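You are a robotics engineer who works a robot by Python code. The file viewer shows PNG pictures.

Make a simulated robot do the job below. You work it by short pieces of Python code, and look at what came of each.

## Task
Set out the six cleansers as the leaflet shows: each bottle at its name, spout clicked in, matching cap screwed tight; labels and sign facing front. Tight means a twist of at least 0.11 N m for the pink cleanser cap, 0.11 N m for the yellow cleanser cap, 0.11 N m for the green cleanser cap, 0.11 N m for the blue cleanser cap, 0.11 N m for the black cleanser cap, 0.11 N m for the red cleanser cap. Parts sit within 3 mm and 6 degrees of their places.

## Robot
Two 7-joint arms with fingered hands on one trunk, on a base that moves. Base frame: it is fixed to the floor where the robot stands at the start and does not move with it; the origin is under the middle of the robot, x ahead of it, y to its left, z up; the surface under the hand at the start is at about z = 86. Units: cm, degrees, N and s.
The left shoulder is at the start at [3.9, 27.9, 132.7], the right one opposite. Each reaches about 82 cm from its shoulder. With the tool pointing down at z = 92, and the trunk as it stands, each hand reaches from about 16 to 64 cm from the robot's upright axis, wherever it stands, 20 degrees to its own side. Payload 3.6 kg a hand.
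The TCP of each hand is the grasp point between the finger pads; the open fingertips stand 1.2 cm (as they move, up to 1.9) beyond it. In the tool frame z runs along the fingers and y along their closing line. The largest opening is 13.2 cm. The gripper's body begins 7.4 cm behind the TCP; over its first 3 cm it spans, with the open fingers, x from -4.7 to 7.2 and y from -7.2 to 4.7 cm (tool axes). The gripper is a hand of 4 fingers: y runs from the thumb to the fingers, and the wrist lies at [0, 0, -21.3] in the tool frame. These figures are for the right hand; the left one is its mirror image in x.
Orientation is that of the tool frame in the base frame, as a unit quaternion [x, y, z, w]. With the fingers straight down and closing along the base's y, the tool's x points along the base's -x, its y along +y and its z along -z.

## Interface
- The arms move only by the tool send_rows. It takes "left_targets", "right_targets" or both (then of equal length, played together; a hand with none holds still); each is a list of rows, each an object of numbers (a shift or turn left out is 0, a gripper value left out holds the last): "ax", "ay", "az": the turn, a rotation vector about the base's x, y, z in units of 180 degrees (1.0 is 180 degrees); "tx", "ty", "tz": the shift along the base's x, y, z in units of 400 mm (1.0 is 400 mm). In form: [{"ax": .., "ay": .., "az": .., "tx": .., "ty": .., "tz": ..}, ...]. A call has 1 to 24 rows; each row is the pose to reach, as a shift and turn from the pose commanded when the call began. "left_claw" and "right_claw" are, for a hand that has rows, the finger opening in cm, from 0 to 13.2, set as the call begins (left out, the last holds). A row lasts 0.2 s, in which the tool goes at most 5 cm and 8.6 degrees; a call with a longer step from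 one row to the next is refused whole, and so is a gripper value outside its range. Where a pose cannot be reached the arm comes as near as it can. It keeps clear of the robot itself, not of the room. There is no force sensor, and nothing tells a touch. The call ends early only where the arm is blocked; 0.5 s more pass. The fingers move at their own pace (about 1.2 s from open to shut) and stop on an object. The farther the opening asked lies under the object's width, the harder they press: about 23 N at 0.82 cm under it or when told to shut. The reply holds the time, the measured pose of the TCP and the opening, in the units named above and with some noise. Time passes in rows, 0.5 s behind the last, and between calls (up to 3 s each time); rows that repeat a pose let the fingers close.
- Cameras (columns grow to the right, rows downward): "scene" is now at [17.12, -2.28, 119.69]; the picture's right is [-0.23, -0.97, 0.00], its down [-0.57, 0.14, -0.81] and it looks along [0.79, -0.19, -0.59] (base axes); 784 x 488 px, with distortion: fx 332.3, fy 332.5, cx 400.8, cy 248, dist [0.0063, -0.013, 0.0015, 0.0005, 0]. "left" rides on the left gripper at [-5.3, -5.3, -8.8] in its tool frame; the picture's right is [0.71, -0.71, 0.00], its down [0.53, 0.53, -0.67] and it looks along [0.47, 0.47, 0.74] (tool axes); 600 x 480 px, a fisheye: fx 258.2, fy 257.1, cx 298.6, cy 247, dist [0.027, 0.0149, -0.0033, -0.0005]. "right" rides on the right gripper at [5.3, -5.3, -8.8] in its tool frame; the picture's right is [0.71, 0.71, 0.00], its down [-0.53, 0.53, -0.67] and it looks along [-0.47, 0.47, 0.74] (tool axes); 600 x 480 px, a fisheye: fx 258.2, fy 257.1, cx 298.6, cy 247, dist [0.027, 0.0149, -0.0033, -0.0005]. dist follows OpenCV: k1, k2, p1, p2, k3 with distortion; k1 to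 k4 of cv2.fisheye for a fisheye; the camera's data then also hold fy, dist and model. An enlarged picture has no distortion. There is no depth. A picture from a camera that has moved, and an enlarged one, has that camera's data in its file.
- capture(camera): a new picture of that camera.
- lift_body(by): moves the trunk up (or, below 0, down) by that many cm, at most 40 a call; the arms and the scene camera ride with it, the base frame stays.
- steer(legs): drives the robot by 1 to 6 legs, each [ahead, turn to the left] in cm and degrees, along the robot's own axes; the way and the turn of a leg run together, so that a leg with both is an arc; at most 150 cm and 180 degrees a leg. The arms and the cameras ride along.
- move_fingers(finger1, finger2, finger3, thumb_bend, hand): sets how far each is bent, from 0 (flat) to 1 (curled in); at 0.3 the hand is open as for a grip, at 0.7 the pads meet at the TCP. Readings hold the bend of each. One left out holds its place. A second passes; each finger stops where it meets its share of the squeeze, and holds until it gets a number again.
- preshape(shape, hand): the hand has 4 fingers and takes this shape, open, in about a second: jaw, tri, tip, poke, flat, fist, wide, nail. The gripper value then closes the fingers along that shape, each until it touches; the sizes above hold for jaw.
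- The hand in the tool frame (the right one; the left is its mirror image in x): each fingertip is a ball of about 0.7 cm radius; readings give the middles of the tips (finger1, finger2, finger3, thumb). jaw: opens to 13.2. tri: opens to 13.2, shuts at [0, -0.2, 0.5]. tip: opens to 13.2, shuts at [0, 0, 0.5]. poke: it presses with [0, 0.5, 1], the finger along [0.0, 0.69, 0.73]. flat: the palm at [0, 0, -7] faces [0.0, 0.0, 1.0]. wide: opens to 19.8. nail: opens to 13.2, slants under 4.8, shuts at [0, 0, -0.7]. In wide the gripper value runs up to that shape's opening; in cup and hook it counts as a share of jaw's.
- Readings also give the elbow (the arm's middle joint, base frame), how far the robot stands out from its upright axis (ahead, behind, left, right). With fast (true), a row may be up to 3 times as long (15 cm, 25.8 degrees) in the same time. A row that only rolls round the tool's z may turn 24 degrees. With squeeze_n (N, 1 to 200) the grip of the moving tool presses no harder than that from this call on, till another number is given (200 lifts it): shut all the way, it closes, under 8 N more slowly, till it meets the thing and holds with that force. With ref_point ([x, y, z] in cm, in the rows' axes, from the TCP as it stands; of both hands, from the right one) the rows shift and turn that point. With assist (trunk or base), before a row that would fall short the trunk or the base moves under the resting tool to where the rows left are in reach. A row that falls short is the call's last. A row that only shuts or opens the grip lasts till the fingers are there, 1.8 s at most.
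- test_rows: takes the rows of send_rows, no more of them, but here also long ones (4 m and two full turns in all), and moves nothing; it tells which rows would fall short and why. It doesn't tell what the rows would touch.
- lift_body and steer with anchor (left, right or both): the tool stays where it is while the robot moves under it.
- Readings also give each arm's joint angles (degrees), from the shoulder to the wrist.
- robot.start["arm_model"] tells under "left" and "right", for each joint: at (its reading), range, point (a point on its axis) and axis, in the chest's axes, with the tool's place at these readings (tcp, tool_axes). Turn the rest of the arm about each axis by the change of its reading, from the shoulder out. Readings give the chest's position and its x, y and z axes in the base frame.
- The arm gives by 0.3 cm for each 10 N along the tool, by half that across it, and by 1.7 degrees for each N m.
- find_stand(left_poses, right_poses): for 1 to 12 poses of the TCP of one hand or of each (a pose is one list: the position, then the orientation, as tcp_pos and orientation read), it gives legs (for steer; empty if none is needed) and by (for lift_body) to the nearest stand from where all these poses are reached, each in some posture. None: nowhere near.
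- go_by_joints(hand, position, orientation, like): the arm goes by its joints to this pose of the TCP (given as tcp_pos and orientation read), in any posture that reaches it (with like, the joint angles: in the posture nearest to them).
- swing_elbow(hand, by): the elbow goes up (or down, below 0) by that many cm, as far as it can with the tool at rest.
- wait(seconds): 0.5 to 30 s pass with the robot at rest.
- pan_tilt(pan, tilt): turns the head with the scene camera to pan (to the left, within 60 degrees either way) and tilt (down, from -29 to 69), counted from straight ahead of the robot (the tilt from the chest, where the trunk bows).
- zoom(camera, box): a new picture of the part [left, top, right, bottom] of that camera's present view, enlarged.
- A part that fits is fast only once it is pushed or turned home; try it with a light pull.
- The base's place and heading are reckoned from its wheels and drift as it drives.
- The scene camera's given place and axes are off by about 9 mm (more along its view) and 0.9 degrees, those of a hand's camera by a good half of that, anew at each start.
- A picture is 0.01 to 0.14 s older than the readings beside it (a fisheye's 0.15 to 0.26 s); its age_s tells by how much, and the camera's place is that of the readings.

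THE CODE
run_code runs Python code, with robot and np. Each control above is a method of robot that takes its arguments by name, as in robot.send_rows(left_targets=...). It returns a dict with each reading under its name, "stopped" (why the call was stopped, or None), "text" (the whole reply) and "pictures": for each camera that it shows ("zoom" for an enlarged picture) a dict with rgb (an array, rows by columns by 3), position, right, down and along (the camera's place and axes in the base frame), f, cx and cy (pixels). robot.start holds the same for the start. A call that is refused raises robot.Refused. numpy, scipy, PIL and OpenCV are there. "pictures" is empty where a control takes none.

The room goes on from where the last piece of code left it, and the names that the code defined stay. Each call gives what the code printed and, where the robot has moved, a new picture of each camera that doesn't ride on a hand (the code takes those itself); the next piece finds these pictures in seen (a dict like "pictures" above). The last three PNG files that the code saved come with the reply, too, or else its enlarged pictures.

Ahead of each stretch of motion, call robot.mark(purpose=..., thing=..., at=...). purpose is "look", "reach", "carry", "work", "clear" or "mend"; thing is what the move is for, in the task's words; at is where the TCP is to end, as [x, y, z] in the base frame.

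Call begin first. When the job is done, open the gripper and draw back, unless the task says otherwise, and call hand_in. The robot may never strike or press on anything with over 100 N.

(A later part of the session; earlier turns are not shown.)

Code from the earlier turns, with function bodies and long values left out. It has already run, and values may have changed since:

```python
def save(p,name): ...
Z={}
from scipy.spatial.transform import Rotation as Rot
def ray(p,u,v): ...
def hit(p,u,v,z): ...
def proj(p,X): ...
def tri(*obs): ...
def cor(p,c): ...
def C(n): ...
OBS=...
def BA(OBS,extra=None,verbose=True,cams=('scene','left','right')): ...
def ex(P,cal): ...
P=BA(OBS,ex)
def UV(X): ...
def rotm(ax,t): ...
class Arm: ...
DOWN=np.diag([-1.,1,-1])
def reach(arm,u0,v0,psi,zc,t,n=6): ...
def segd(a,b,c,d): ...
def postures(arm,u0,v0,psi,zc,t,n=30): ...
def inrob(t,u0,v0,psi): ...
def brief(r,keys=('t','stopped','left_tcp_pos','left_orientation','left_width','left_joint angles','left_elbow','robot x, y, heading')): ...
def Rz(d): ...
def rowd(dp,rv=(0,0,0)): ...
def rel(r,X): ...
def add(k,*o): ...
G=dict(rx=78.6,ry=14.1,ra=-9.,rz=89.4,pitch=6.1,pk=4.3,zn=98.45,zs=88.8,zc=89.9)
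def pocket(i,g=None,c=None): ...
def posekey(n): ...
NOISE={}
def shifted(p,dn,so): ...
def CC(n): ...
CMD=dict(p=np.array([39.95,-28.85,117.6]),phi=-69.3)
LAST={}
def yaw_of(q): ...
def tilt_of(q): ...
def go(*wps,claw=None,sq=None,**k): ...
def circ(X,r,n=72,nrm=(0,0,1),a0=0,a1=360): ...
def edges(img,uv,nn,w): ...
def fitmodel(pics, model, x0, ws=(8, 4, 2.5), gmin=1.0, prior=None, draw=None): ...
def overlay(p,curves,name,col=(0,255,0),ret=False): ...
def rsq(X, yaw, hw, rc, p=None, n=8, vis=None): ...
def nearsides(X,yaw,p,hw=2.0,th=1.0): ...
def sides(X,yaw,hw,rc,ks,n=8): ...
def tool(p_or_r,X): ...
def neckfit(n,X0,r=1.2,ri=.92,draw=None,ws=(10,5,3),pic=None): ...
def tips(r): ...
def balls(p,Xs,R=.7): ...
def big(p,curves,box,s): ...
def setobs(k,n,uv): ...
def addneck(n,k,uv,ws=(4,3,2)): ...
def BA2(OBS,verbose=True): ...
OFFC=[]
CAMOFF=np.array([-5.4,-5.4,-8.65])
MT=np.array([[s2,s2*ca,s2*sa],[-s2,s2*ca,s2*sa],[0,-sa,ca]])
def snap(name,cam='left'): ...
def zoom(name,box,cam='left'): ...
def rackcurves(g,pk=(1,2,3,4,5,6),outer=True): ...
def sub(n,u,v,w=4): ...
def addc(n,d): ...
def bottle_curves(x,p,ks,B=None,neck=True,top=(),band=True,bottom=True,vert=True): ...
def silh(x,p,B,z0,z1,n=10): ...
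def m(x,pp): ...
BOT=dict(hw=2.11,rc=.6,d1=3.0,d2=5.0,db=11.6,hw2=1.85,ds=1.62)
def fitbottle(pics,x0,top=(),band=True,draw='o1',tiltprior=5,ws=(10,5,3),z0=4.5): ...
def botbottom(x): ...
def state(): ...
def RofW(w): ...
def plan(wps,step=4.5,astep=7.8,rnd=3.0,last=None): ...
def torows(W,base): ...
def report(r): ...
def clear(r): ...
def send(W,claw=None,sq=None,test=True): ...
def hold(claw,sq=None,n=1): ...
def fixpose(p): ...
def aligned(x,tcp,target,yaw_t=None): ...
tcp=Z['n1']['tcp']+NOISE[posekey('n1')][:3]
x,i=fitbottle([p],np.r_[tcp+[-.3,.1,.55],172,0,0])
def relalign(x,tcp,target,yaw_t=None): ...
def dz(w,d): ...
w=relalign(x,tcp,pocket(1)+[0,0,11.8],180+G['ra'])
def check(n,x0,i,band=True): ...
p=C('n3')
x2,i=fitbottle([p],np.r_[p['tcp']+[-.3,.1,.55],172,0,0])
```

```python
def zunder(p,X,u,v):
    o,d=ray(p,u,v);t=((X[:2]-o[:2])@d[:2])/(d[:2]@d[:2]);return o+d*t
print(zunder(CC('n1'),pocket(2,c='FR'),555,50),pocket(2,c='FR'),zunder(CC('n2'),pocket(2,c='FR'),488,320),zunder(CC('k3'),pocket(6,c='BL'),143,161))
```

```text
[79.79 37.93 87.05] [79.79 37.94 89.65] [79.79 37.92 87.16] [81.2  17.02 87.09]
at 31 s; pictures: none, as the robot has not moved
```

```python
w=state()+[0.03,-.05,0,0,.25,0]
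r=send([dz(w,-.6),dz(w,-1.15),dz(w,-1.5)])
zoom('n4',[235,150,365,280]);p=C('n4');print(neckfit('n4',p['tcp']+[-.26,.17,.5])[0]-p['tcp'])
robot.mark(purpose='clear',thing='black soap bottle',at=list(CMD['p']+[0,0,6]))
r=hold(4.2)
zoom('n5',[235,90,365,280]);p=C('n5');x2,i=fitbottle([p],np.r_[p['tcp']+[-.3,.1,.55],172,0,0]);print(x2,i,x2[:3]-p['tcp'])
```

```text
t 32.0 stop None cmd [83.14 46.07 98.55 -3.29 -0.08  1.72] err [ 0.21 -0.22  0.04] rot [ 0.   -0.23 -0.03] w 2.03 
   q [-4.9, 91.2, -125.6, 34.6, 44.3, 66.6, -138.9] elb [63.48, 27.98, 130.08] clr 15.2
[-0.28  0.18  0.48]
t 33.2 stop None cmd [83.14 46.07 98.55 -3.29 -0.08  1.72] err [ 0.15 -0.06  0.01] rot [-0.11 -0.23 -0.15] w 4.22 
   q [-4.8, 91.2, -125.6, 34.6, 44.2, 66.7, -138.7] elb [63.48, 27.98, 130.08] clr 15.1
[ 83.35  45.64  99.54 171.64   2.32   2.77] 0.48 [ 0.07 -0.35  1.01]
at 33 s; pictures: scene, n4.png, n5.png, o1.png
```

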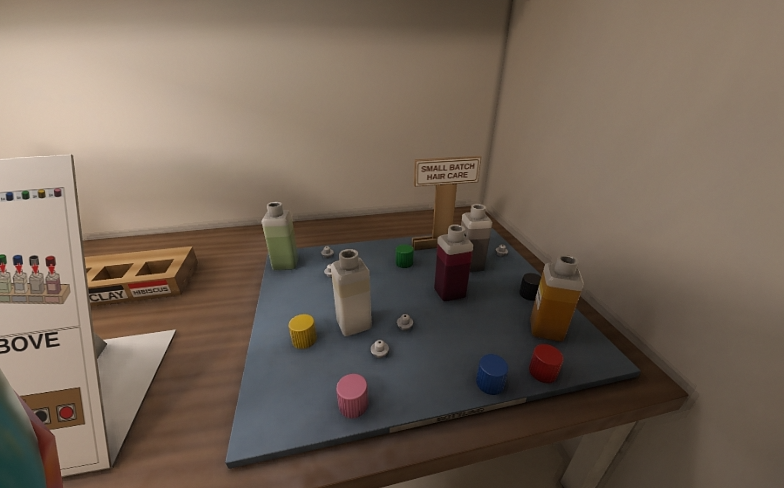

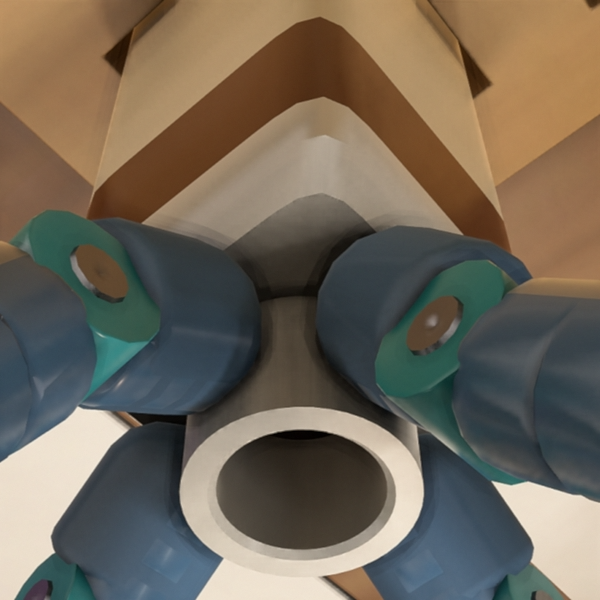

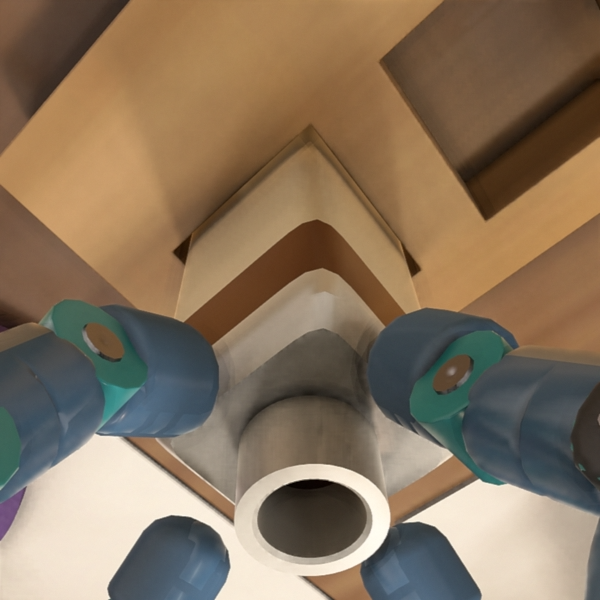

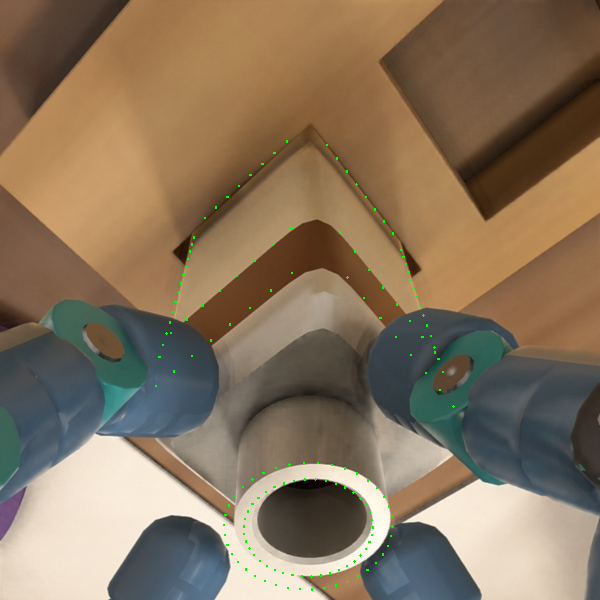

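```python
p=C('n5');xn,i,_,_=neckfit('n5',hit(p,312,519,98.9),draw='o1');print(xn,i,xn-p['tcp'],pocket(1))
def fitstanding(names,X,yaws=range(0,90,6)):
    pics=[CC(n) for n in names];best=None
    for y0 in yaws:
        KS={id(pp):nearsides(X,y0,pp) for pp in pics}
        def m(x,pp):
            y=np.r_[x[0],x[1],G['zn'],x[2],0,0];return bottle_curves(y,pp,KS[id(pp)],BOT)+silh(y,pp,BOT,3,11)
        x,i=fitmodel(pics,m,[X[0],X[1],y0],ws=(4,2.5),prior=[.2,.2,20],gmin=0.3)
        if best is None or i>best[1]: best=(x,i)
    return best
for k,ns in dict(honeyN=['j2','i2','a2'],aloeN=['m2','k4','l3'],milkN=['j1','i1','k5'],hibN=['j1','j2','a2'],clayN=['j2','a2']).items():
    print(k,P[k],fitstanding(ns,P[k],range(0,90,10)))
```

```text
[82.97 45.94 98.91] 0.91 [-0.31 -0.05  0.38] [83.13 45.94 89.65]
honeyN [ 45.83 -38.25  98.87] (array([ 45.78, -38.16,  51.66]), 0.54)
aloeN [76.34 -5.12 98.87] (array([76.35, -5.12, 75.81]), 0.8)
milkN [ 56.6  -12.91  98.88] (array([ 56.6 , -12.9 ,   3.99]), 0.87)
hibN [ 58.13 -29.42  98.88] (array([ 58.19, -29.44,  86.64]), 0.81)
clayN [ 63.85 -36.88  98.87] (array([ 63.91, -36.91, -12.14]), 0.69)
at 33 s; pictures: o1.png
```

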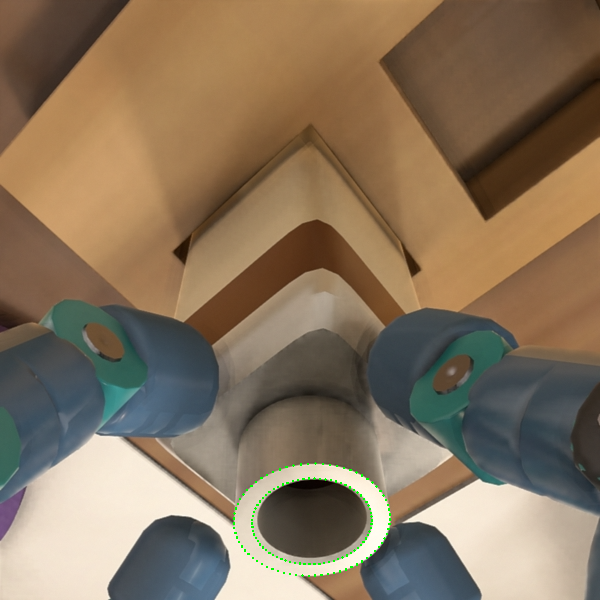

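```python
NECK={1:xn}
robot.mark(purpose='reach',thing='honey bottle',at=[45.8,-38.2,98.5])
c=CMD['p']
r=go([c[0],c[1],104.5,-3.3],[77,12,107,-25],[49,-33,106,-118],[45.85,-38.15,103.5,-123],claw=4.6)
snap('L10');zoom('p1',[235,110,365,260])
p=C('p1');x,i=fitbottle([p],[45.8,-38.2,98.87,51.7,0,0],top=(0,1,2,3),tiltprior=.05,ws=(16,8,4,3));print(x,i,p['tcp'])
```

```text
t 39.2 stop None cmd [  45.85  -38.15  103.5  -123.      0.      0.  ] err [ 0.09 -0.27 -0.13] rot [-0.16  0.05 -0.18] w 4.64 
   q [64.9, 33.4, -53.1, 70.6, -111.1, 94.8, -100.2] elb [54.44, -10.63, 123.4] clr 26.0
[ 45.62 -38.13  98.9   53.84  -0.03   0.04] 0.82 [ 46.01 -38.43 103.37]
at 39 s; pictures: scene, L10.png, p1.png, o1.png
```

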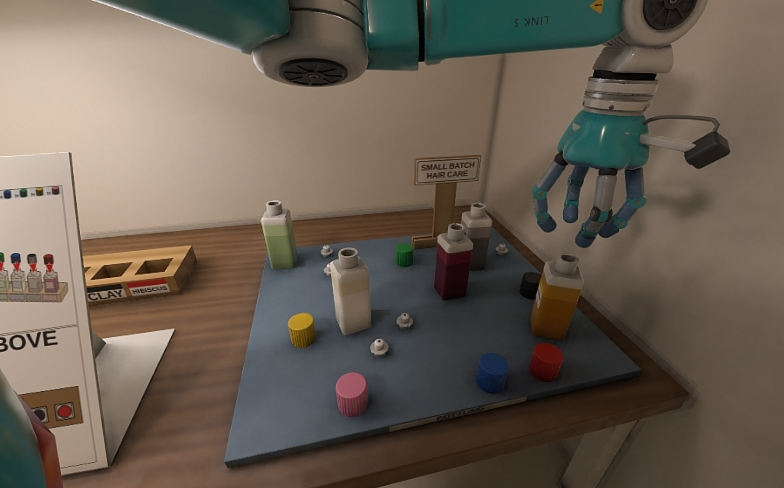

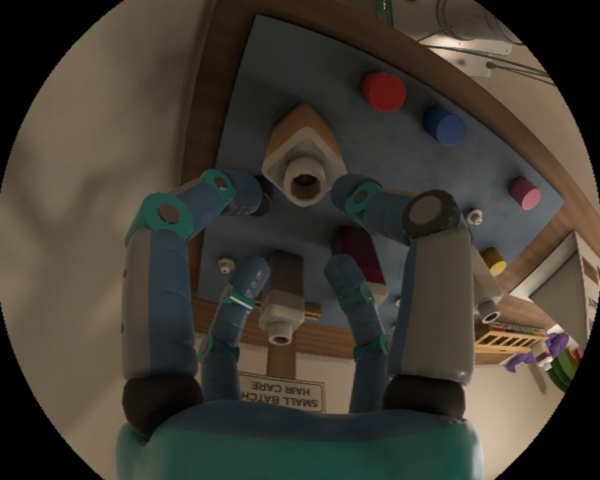

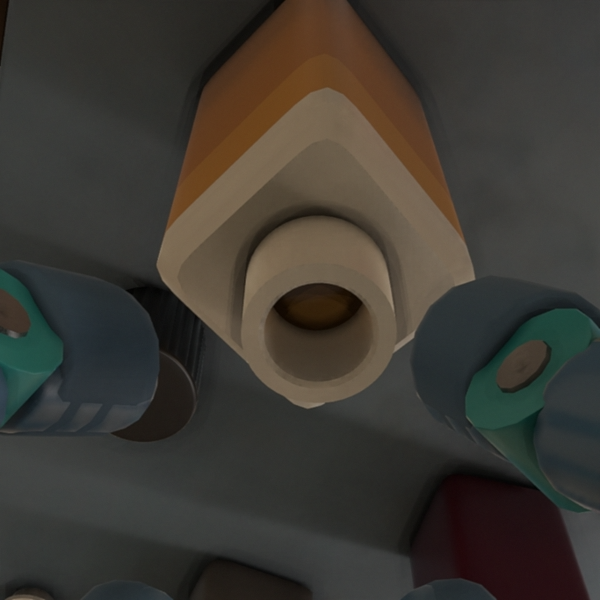

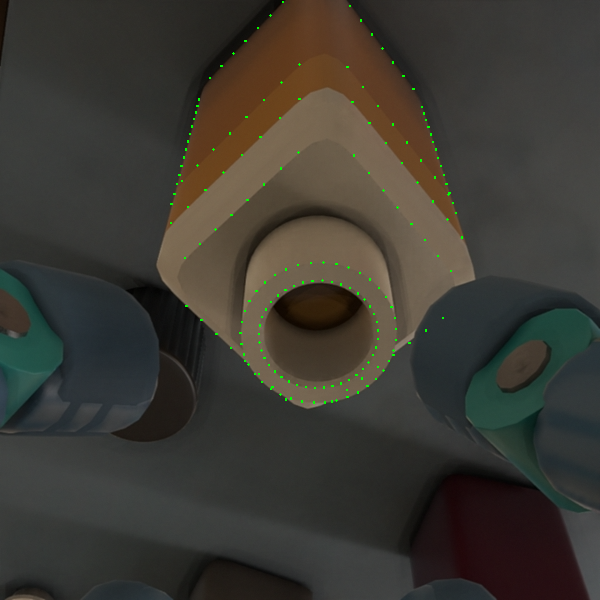

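```python
zoom('p2',[345,55,505,235]);zoom('p3',[205,235,345,420]);zoom('p4',[455,160,575,340])
for n in['p2','p3','p4']:
    print(n,{k:proj(C(n),P[k]).round() for k in['redcap','blue','pink','yellow','sp1','sp5','clayN','milkN','matFL'] if (np.abs(proj(C(n),P[k])-300)<300).all()})
```

```text
p2 {'redcap': array([126., 262.]), 'blue': array([288., 342.]), 'pink': array([554., 495.]), 'sp1': array([348., 566.])}
p3 {'sp5': array([177., 104.]), 'clayN': array([325., 299.])}
p4 {'blue': array([27.,  9.]), 'pink': array([289., 161.]), 'yellow': array([150., 343.]), 'sp1': array([ 87., 231.]), 'milkN': array([140., 467.]), 'matFL': array([467., 150.])}
at 39 s; pictures: p2.png, p3.png, p4.png
```

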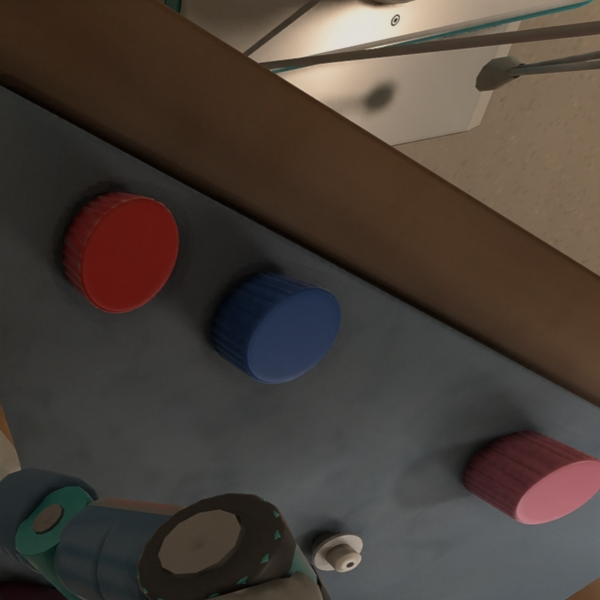

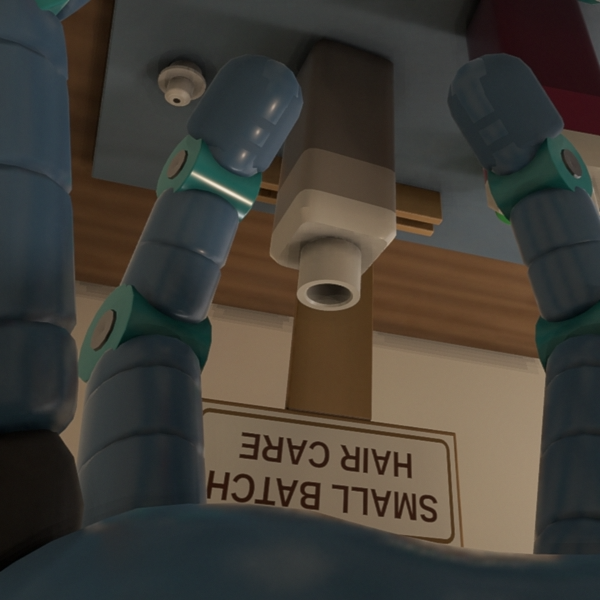

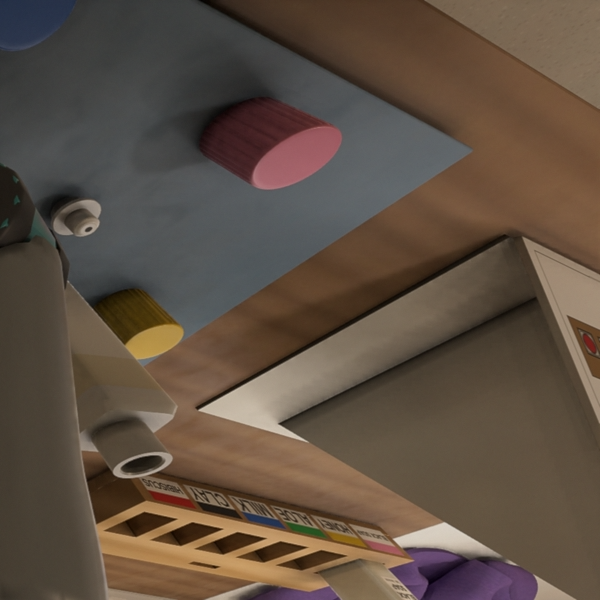

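```python
def capfit(n,k,r0=1.55,draw=None,pic=None):
    p=pic or C(n);X=P[k]
    x,i=fitmodel([p],lambda x,p:[circ([x[0],x[1],G['zc']],x[2])],[X[0],X[1],r0],ws=(10,5,3),draw=draw);return x,i,proj(p,[x[0],x[1],G['zc']])
for n,k in[('p2','redcap'),('p2','blue'),('p4','pink')]:
    x_,i,uv=capfit(n,k);print(k,x_,i,uv);setobs(k,n,uv)
setobs('sp1','p2',(350,565));setobs('sp5','p3',(178,100));setobs('sp1','p4',(89,230));setobs('matFL','p4',(472,150));setobs('leafback','p4',(197,410))
print(addneck('p1','honeyN',(319,335),ws=(6,3,2)),addneck('p3','clayN',(328,295)))
BA2(OBS,False);print(NOISE[posekey('p1')])
p=C('p1');x,i=fitbottle([p],[45.7,-38.2,98.87,53,0,0],top=(0,1,2,3),tiltprior=.05);print(x,i,p['tcp'],P['honeyN'])
```

```text
redcap [ 39.94 -32.42   1.61] 0.83 [128.57 258.62]
blue [ 40.98 -25.35   1.56] 0.89 [292.71 338.66]
pink [44.08 -9.5   1.57] 0.99 [295.42 158.73]
(array([ 45.6 , -38.13,  98.92]), 0.75) (array([ 63.59, -36.81,  98.85]), 0.88)
{'scene': array([ 0.79, -0.36,  0.75, -0.4 ,  0.69, -0.46]), 'left': array([ 0.08,  0.04,  0.4 ,  0.02, -0.18, -0.07]), 'right': array([-0.14,  0.51,  0.08, -0.17, -0.55, -0.47])} 
sd left [0.12 0.1  0.12 0.07 0.09 0.1 ] cost 112.1 601
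{'rx': 78.684, 'ry': 15.202, 'ra': -8.11, 'rz': 89.673, 'pitch': 6.215, 'pk': 4.354, 'zn': 98.891, 'zs': 89.158, 'zc': 90.196, 'rn': 1.203} {0: array([ 0.18, -0.19,  0.66])}
p5BL [82.02 23.2  89.67] [('i3', 3.6)]
[ 0.04 -0.03  0.02 -0.04 -0.02  0.07]
[ 45.68 -38.08  98.89  53.81  -0.04   0.02] 0.82 [ 46.01 -38.43 103.37] [ 45.74 -38.12  98.89]
at 39 s; pictures: o1.png
```

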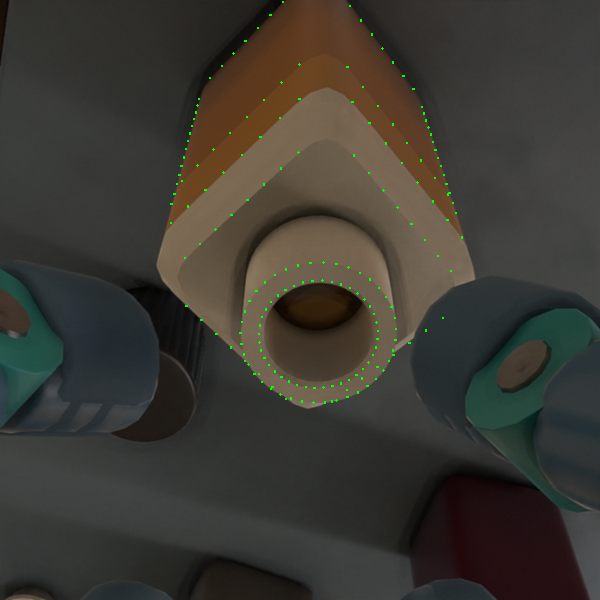

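```python
def grasp_at(X,tcp,phi=None,sq=14,up=2.0):
    d=np.array(X)-tcp;w=state();w[:3]+=d;w[4:]=0
    if phi is not None: w[3]=phi
    go(dz(w,up),w,last=.25);r=hold(0,sq);print(r['left_fingertips']);return r
r=grasp_at(x[:3]-[0,0,.25],p['tcp'],phi=-121)
zoom('p5',[235,90,365,280]);p=C('p5');xg,i=fitbottle([p],np.r_[x[:4],0,0]);print(xg,i,xg[:3]-p['tcp'])
```

```text
t 40.3 stop None cmd [  45.52  -37.8    98.77 -121.      0.      0.  ] err [0.   0.01 0.01] rot [0.04 0.16 0.23] w 4.64 
   q [61.1, 31.3, -54.2, 68.9, -114.3, 91.1, -98.6] elb [53.95, -9.93, 120.82] clr 24.6
t 41.8 stop None cmd [  45.52  -37.8    98.77 -121.      0.      0.  ] err [0.   0.   0.06] rot [0.   0.   0.23] w 1.9 
   q [61.1, 31.4, -54.1, 69.0, -114.3, 91.1, -98.5] elb [53.97, -10.18, 120.95] clr 24.9
[[-1.66, -0.08, 0.53], [-0.07, 1.76, 0.49], [1.57, -0.02, 0.44], [0.0, -1.59, 0.49]]
[ 45.79 -38.08  99.02  52.69  -0.01   0.05] 0.86 [ 0.2  -0.11  0.14]
at 42 s; pictures: scene, p5.png, o1.png
```

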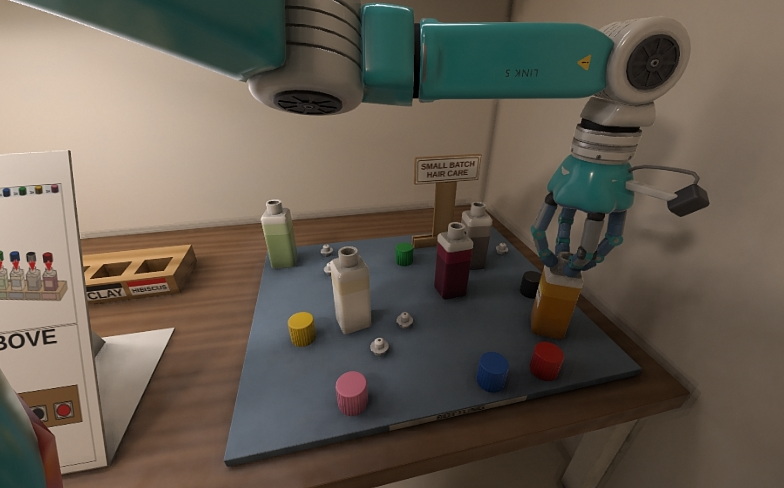

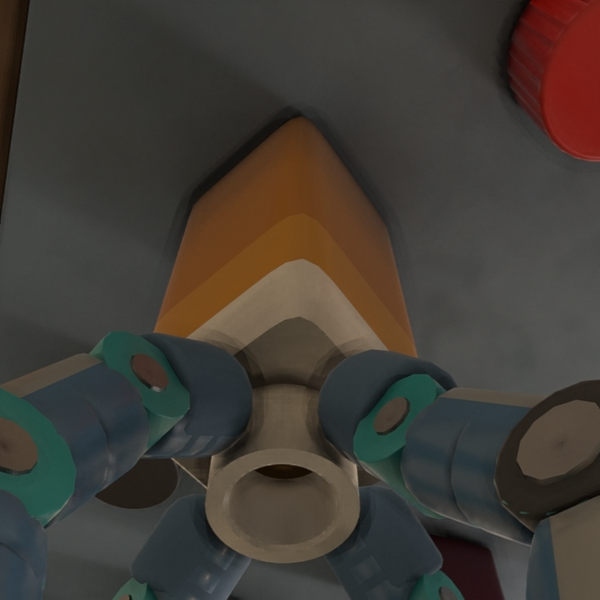

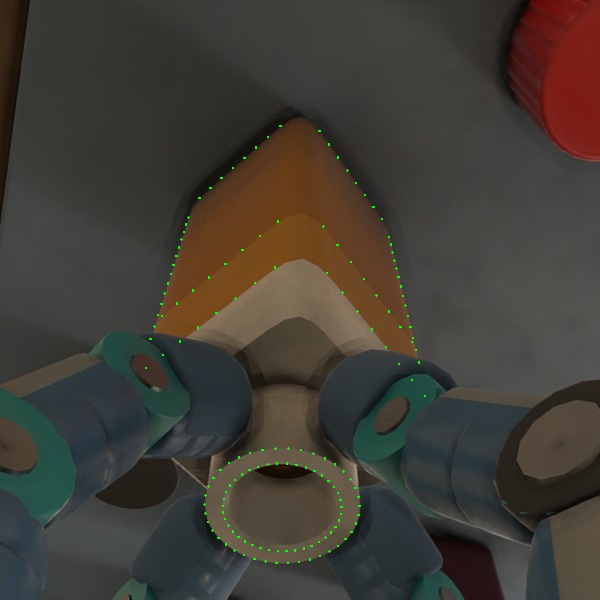

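```python
robot.mark(purpose='carry',thing='honey bottle',at=list(pocket(2)+[0,0,9.1]))
c=CMD['p']
r=go([c[0],c[1],106,-121],[49,-30,113,-105],[72,2,113,-25],[78,14,109,-2],rnd=4)
def heldfit(n,yaw=172,off=(0,0,.25),band=True):
    zoom(n,[235,90,365,280]);p=C(n);x,i=fitbottle([p],np.r_[p['tcp']+off,yaw,0,0],ws=(16,8,4,3),band=band);print('held',x,i,'rel',x[:3]-p['tcp'],'foot',botbottom(x));return x,p['tcp']
x,tcp=heldfit('q1');zoom('q2',[90,60,345,310])
```

```text
t 46.3 stop None cmd [ 78.  14. 109.  -2.   0.   0.] err [-0.07 -0.05  0.05] rot [-0.23  0.    0.05] w 1.91 
   q [24.4, 129.5, -75.4, 101.9, -49.3, 46.7, -54.8] elb [58.58, 25.9, 148.68] clr 24.0
held [ 77.94  14.11 109.23 167.26  -0.3    0.8 ] 0.86 rel [0.02 0.25 0.19] foot [77.78 14.05 97.43]
at 46 s; pictures: scene, q1.png, o1.png, q2.png
```

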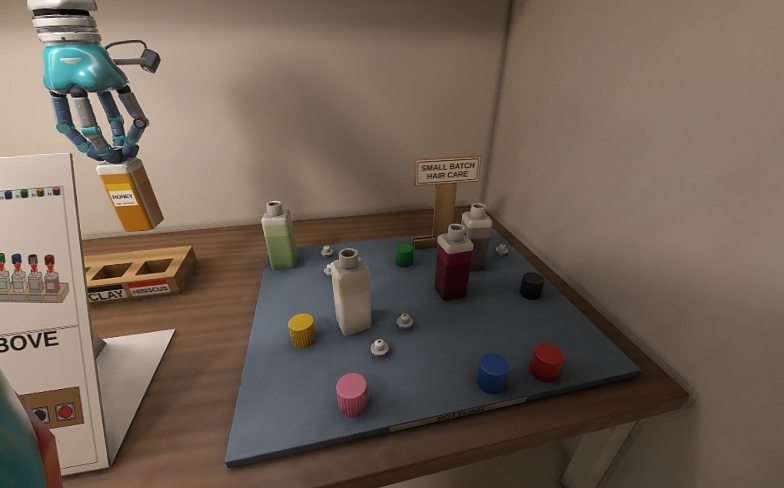

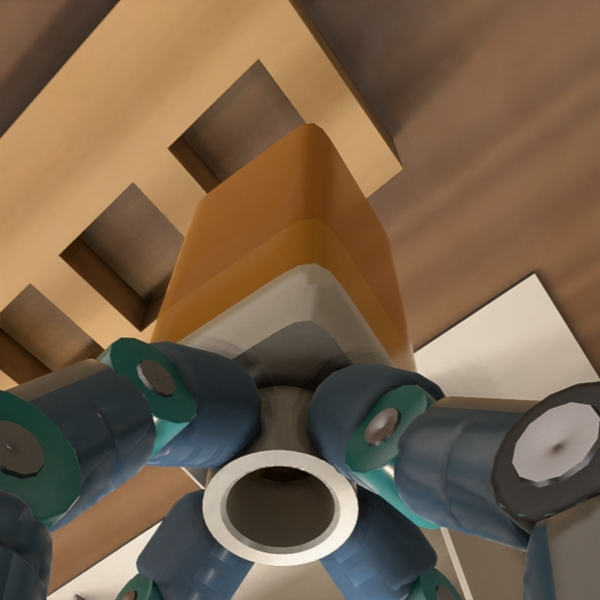

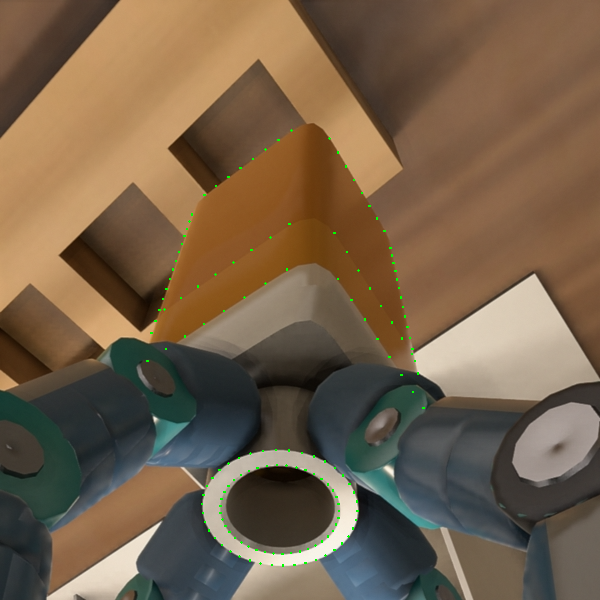

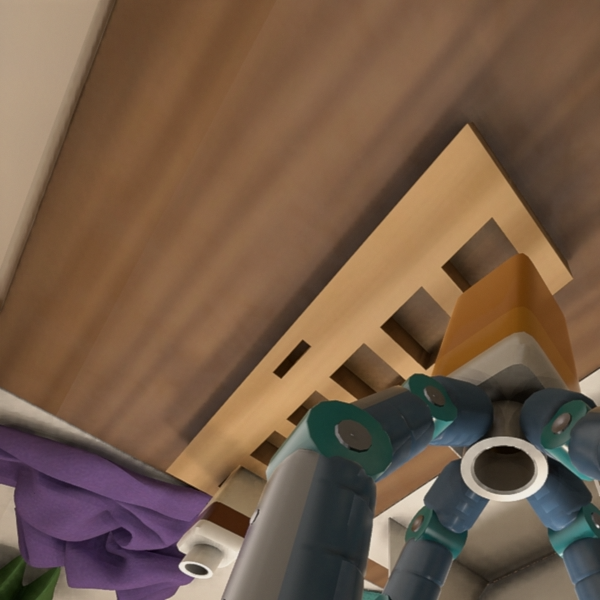

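```python
def rackloc(dx,dy,z=None):
    a=np.radians(G['ra']);return np.array([G['rx']+np.cos(a)*dx-np.sin(a)*dy,G['ry']+np.sin(a)*dx+np.cos(a)*dy,G['rz'] if z is None else z])
def torack(X): return Rz(-G['ra']).apply(np.array(X)-[G['rx'],G['ry'],G['rz']])
print({k:torack(P[k]) for k in P if k.startswith('rack') or k.startswith('slot')})
RB=torack(P['rackTBR']);RF=torack(P['rackTFR']);RL=torack(P['rackTBL'])
def line(a,b,n=20): return np.linspace(a,b,n)
def rackfit(n,i,draw='o2',pk=None):
    p=C(n);y=(6-i)*G['pitch'];cs=[]
    for j in (pk if pk is not None else [i+1,i+2]):
        if 1<=j<=6: cs+=rsq(pocket(j),G['ra'],G['pk']/2,.25,n=14)
    cs.append(line(rackloc(RB[0],max(RB[1]+.2,y-9)),rackloc(RB[0],min(RL[1]-.2,y+4)),30))
    cs.append(line(rackloc(RF[0],max(RB[1]+.2,y-9)),rackloc(RF[0],max(y-3,RB[1]+.8)),16))
    if i>=5: cs.append(line(rackloc(RF[0]+.2,RB[1]),rackloc(RB[0]-.2,RB[1]),24))
    c0=pocket(i)
    def m(x,pp): R=rotm([0,0,1],np.radians(x[3]));return [(c-c0)@R.T+c0+x[:3] for c in cs]
    x,q=fitmodel([p],m,[0,0,0,0],ws=(12,6,3),draw=draw,prior=[.5,.5,.1,.5]);print('rack offset',x,q);return c0+x[:3],G['ra']+x[3]
def hover(i,x,tcp,via=None):
    w=aligned(x,tcp,pocket(i)+[0,0,11.8+1.3],180+G['ra'])
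    return go(*(via or []),np.r_[w[:2]-[.4,2.5],w[2]+1.2,w[3:]],w,last=.22)
r=hover(2,x,tcp)
x,tcp=heldfit('q3',off=(0,.2,.2));zoom('q4',[200,20,400,220]);c,ya=rackfit('q4',2);print('foot-pocket',botbottom(x)-c,x[3]-180-ya)
```

```text
{'rackTFR': array([-3.8 , -4.03, -0.  ]), 'rackBFR': array([-3.74, -3.95, -3.65]), 'rackTBR': array([ 6.18, -3.99, -0.  ]), 'rackTBL': array([ 6.19, 35.06,  0.  ]), 'slotBR': array([ 5.17, 13.45,  0.  ]), 'slotFR': array([ 4.49, 13.45,  0.  ]), 'slotFL': array([ 4.5 , 17.56,  0.  ]), 'slotBL': array([ 5.17, 17.59,  0.  ])}
t 48.7 stop None cmd [ 82.19  39.56 102.58   2.63   0.36  -0.77] err [ 0.04 -0.17  0.11] rot [ 0.23  0.1  -0.22] w 1.94 
   q [40.4, 114.2, -139.4, 64.6, 9.2, 47.5, -122.1] elb [62.54, 26.14, 141.27] clr 19.8
held [ 82.3   39.62 102.88 171.03   0.73  -0.5 ] 0.87 rel [-0.01  0.23  0.2 ] foot [82.4  39.77 91.09]
rack offset [-0.12 -0.07  0.02 -0.08] 0.97
foot-pocket [0.33 0.03 1.39] -0.7782889601740024
at 49 s; pictures: scene, o1.png, q4.png, o2.png
```

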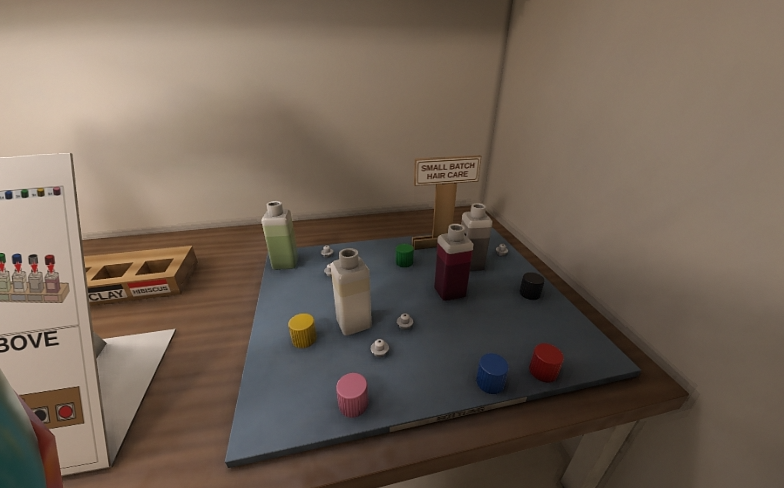

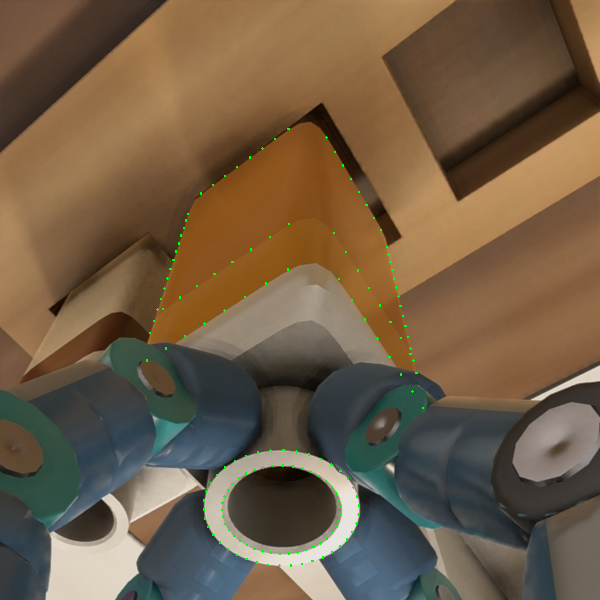

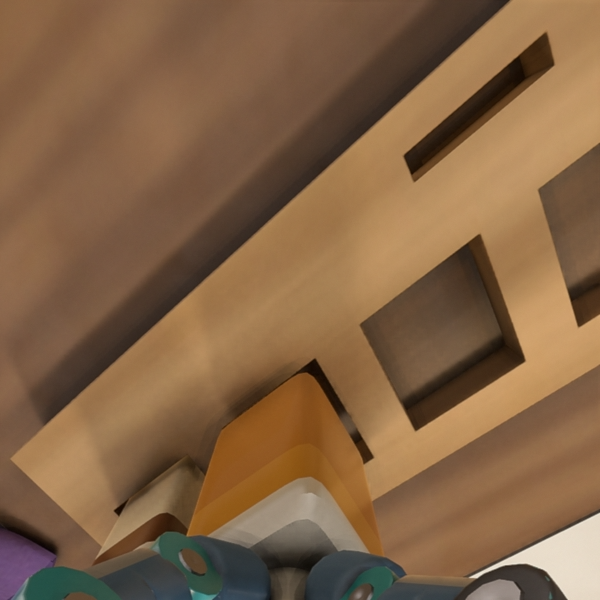

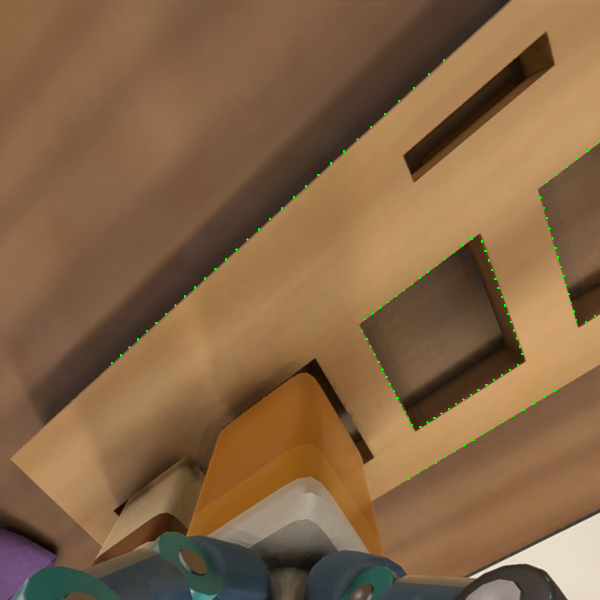

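```python
def insert(i,x,tcp,c,ya,tag):
    w=relalign(x,tcp,c+[0,0,11.8],180+ya);rel=(x[:3]-tcp)[2]
    r=send([dz(w,.9),dz(w,.5),dz(w,.1),dz(w,-.35),dz(w,-.85)])
    zoom(tag+'a',[235,90,365,280]);p=C(tag+'a');xn=neckfit(tag+'a',p['tcp']+(x[:3]-tcp))[0]
    print('neck',xn,'over rack',round(xn[2]-G['rz'],2),'slip',round((xn-p['tcp'])[2]-rel,2),'off',(xn-pocket(i))[:2])
    if xn[2]-G['rz']>11.3: print('NOT IN');return False
    d=xn[2]-98.92;w=state();w[:2]-=.5*(xn-pocket(i))[:2]
    send([dz(w,-d*.4),dz(w,-d*.78),dz(w,-d)])
    robot.mark(purpose='clear',thing=NAMES[i]+' bottle',at=[float(v) for v in CMD['p']+[0,0,6]])
    hold(4.2);zoom(tag+'b',[235,90,365,280]);p=C(tag+'b');xn,q,_,_=neckfit(tag+'b',pocket(i)+[0,0,9.25],ws=(25,12,6,3),draw='o1');print('placed neck',xn,q,xn-pocket(i));NECK[i]=xn;return True
NAMES={1:'black soap',2:'honey',3:'aloe',4:'milk',5:'clay',6:'hibiscus'}
insert(2,x,tcp,c,ya,'q5')
```

```text
t 51.0 stop None cmd [ 81.97  39.68 100.34   3.41  -0.37  -0.27] err [ 0.17 -0.04 -0.03] rot [ 0.03 -0.08 -0.2 ] w 1.93 
   q [32.2, 109.3, -137.8, 63.1, 20.3, 48.2, -127.5] elb [63.65, 25.4, 139.2] clr 18.3
neck [ 82.06  39.82 100.51] over rack 10.84 slip -0.01 off [-0.13  0.01]
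t 52.1 stop None cmd [82.03 39.67 98.75  3.41 -0.37 -0.27] err [ 0.18 -0.11  0.1 ] rot [ 0.03 -0.08 -0.2 ] w 1.87 
   q [29.8, 106.3, -138.3, 61.9, 25.1, 48.0, -129.7] elb [63.96, 24.76, 137.66] clr 17.4
t 53.4 stop None cmd [82.03 39.67 98.75  3.41 -0.37 -0.27] err [ 0.14 -0.14  0.1 ] rot [ 0.03 -0.08 -0.2 ] w 4.22 
   q [29.9, 106.3, -138.2, 62.0, 25.0, 47.8, -129.7] elb [63.96, 24.76, 137.66] clr 17.3
placed neck [82.06 39.78 98.96] 0.91 [-0.13 -0.04  9.29]
at 53 s; pictures: scene, q5a.png, q5b.png, o1.png
```

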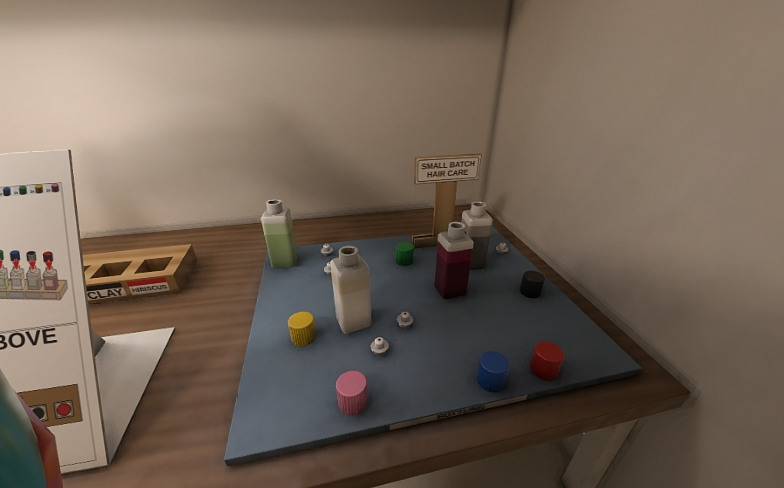

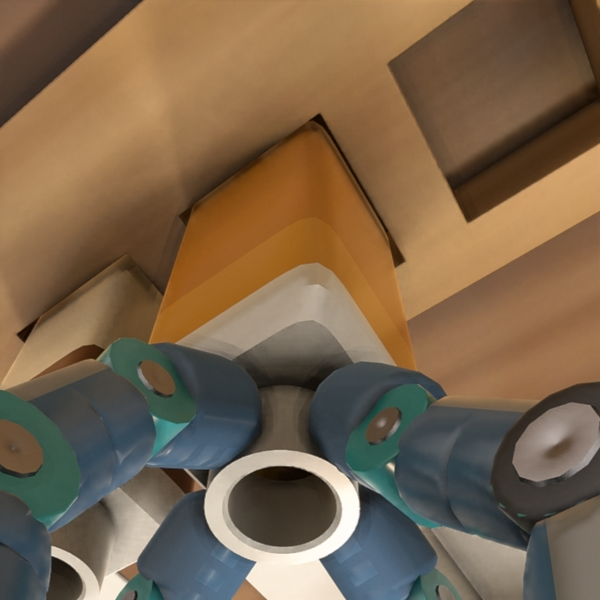

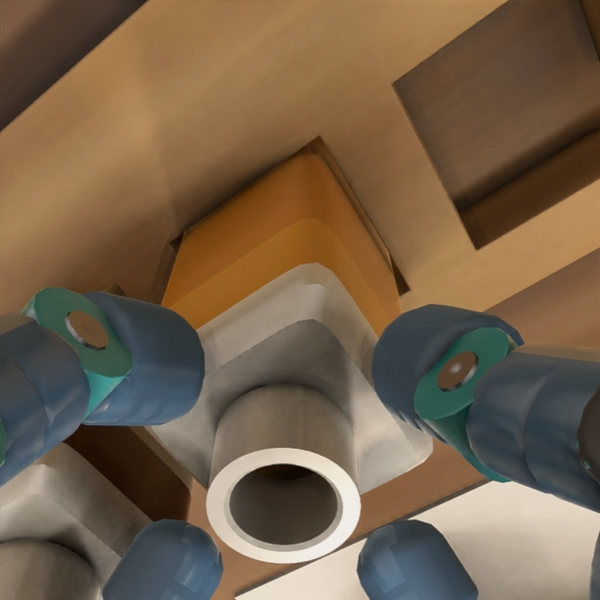

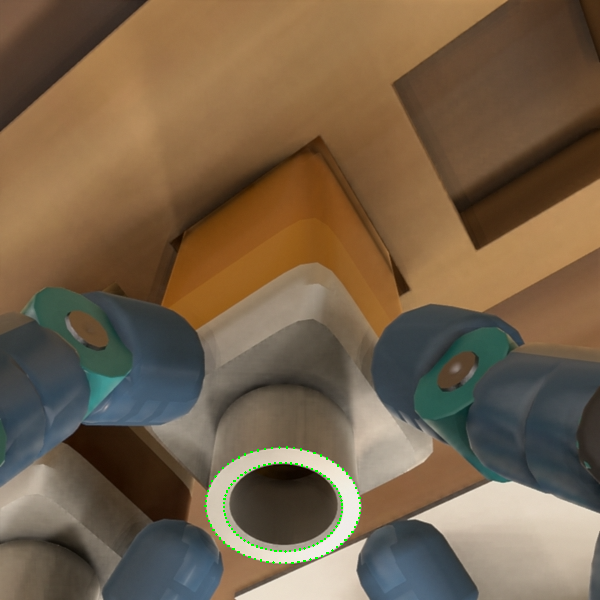

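```python
robot.mark(purpose='reach',thing='aloe bottle',at=[76.3,-5.1,98.65])
c=CMD['p']
r=go([c[0],c[1],104.5,CMD['phi']],[79,15,106,90],[76.3,-5.05,103.3,171],claw=4.6)
def standfit(n,X,yaw):
    zoom(n,[235,100,365,260]);p=C(n);x,i=fitbottle([p],[X[0],X[1],98.89,yaw,0,0],top=(0,1,2,3),tiltprior=.05,ws=(16,8,4,3));print('stand',x,i,'tcp',p['tcp'],'d',x[:3]-p['tcp']);return x,p['tcp']
snap('L11');x,tcp=standfit('r1',P['aloeN'],-14.2)
```

```text
t 58.7 stop None cmd [ 76.38  -4.49 103.38 168.74   0.     0.  ] err [-0.04 -0.24 -0.18] rot [0.25 0.21 0.01] w 4.61 
   q [-59.7, 138.7, 6.1, 87.8, -32.7, 39.5, 128.1] elb [62.05, 9.2, 145.46] clr 24.5
t 59.3 stop None cmd [ 76.3   -5.05 103.3  171.     0.     0.  ] err [ 0.   -0.17 -0.02] rot [ 0.13  0.22 -0.18] w 4.61 
   q [-60.5, 139.6, 6.4, 87.1, -31.4, 39.4, 129.8] elb [61.88, 8.87, 145.4] clr 24.7
stand [ 76.25  -5.08  98.94 -13.81  -2.15   0.53] 0.53 tcp [ 76.43  -5.31 103.3 ] d [-0.18  0.23 -4.37]
at 59 s; pictures: scene, L11.png, r1.png, o1.png
```

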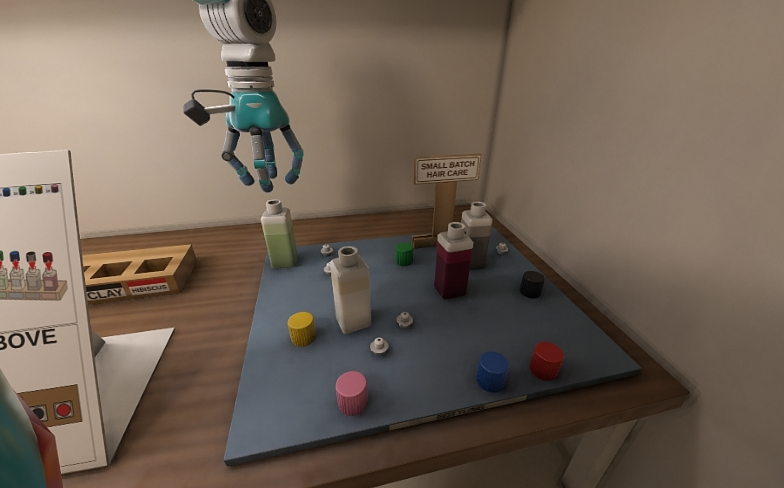

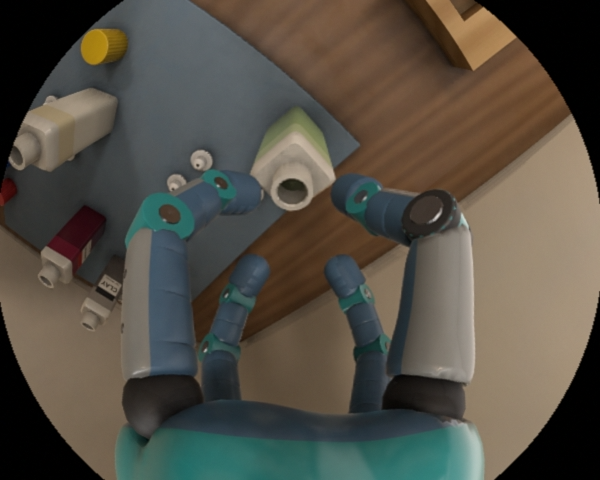

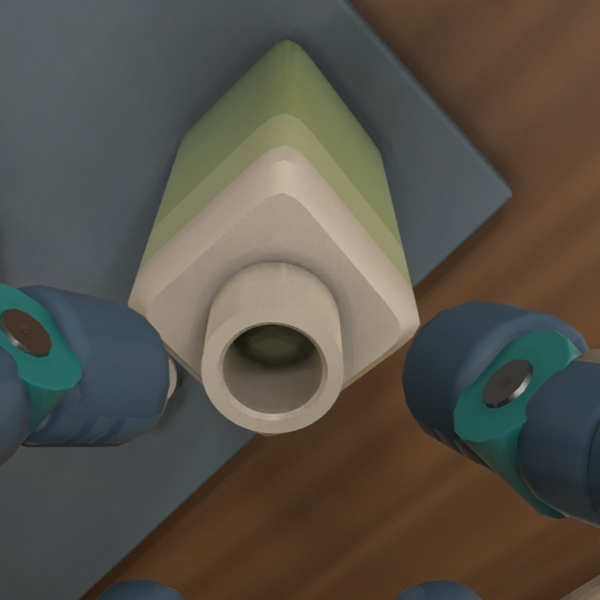

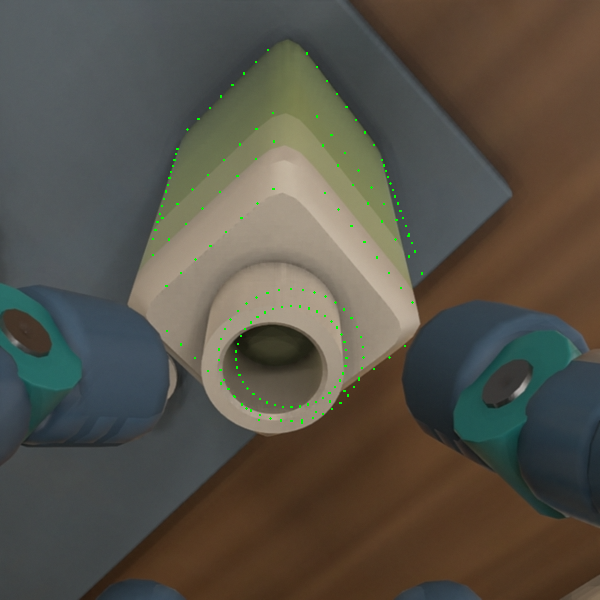

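```python
p=C('r1');X=hit(p,273,369,98.89);print(X)
x,i=fitbottle([p],[*X,-14.2,0,0],top=(0,1,2,3),tiltprior=.01);print(x,i,p['tcp'],p['rawpos'],p['position'],P['aloeN'])
zoom('r2',[30,200,130,335]);zoom('r3',[60,10,260,200])
print({k:proj(C('r3'),P[k]).round() for k in['yellow','sp3','sp6','milkN']},{k:proj(C('r2'),P[k]).round() for k in['clayN','hibN']})
```

```text
[76.12 -5.44 98.89]
[ 76.16  -5.51  98.89 -13.34  -0.     0.  ] 0.85 [ 76.43  -5.31 103.3 ] [ 72.09   0.72 112.03] [ 72.21   0.62 111.73] [76.27 -5.07 98.89]
{'yellow': array([260., 246.]), 'sp3': array([521., 537.]), 'sp6': array([486., 566.]), 'milkN': array([ 71., 443.])} {'clayN': array([377., 472.]), 'hibN': array([148., 323.])}
at 59 s; pictures: o1.png, r2.png, r3.png
```

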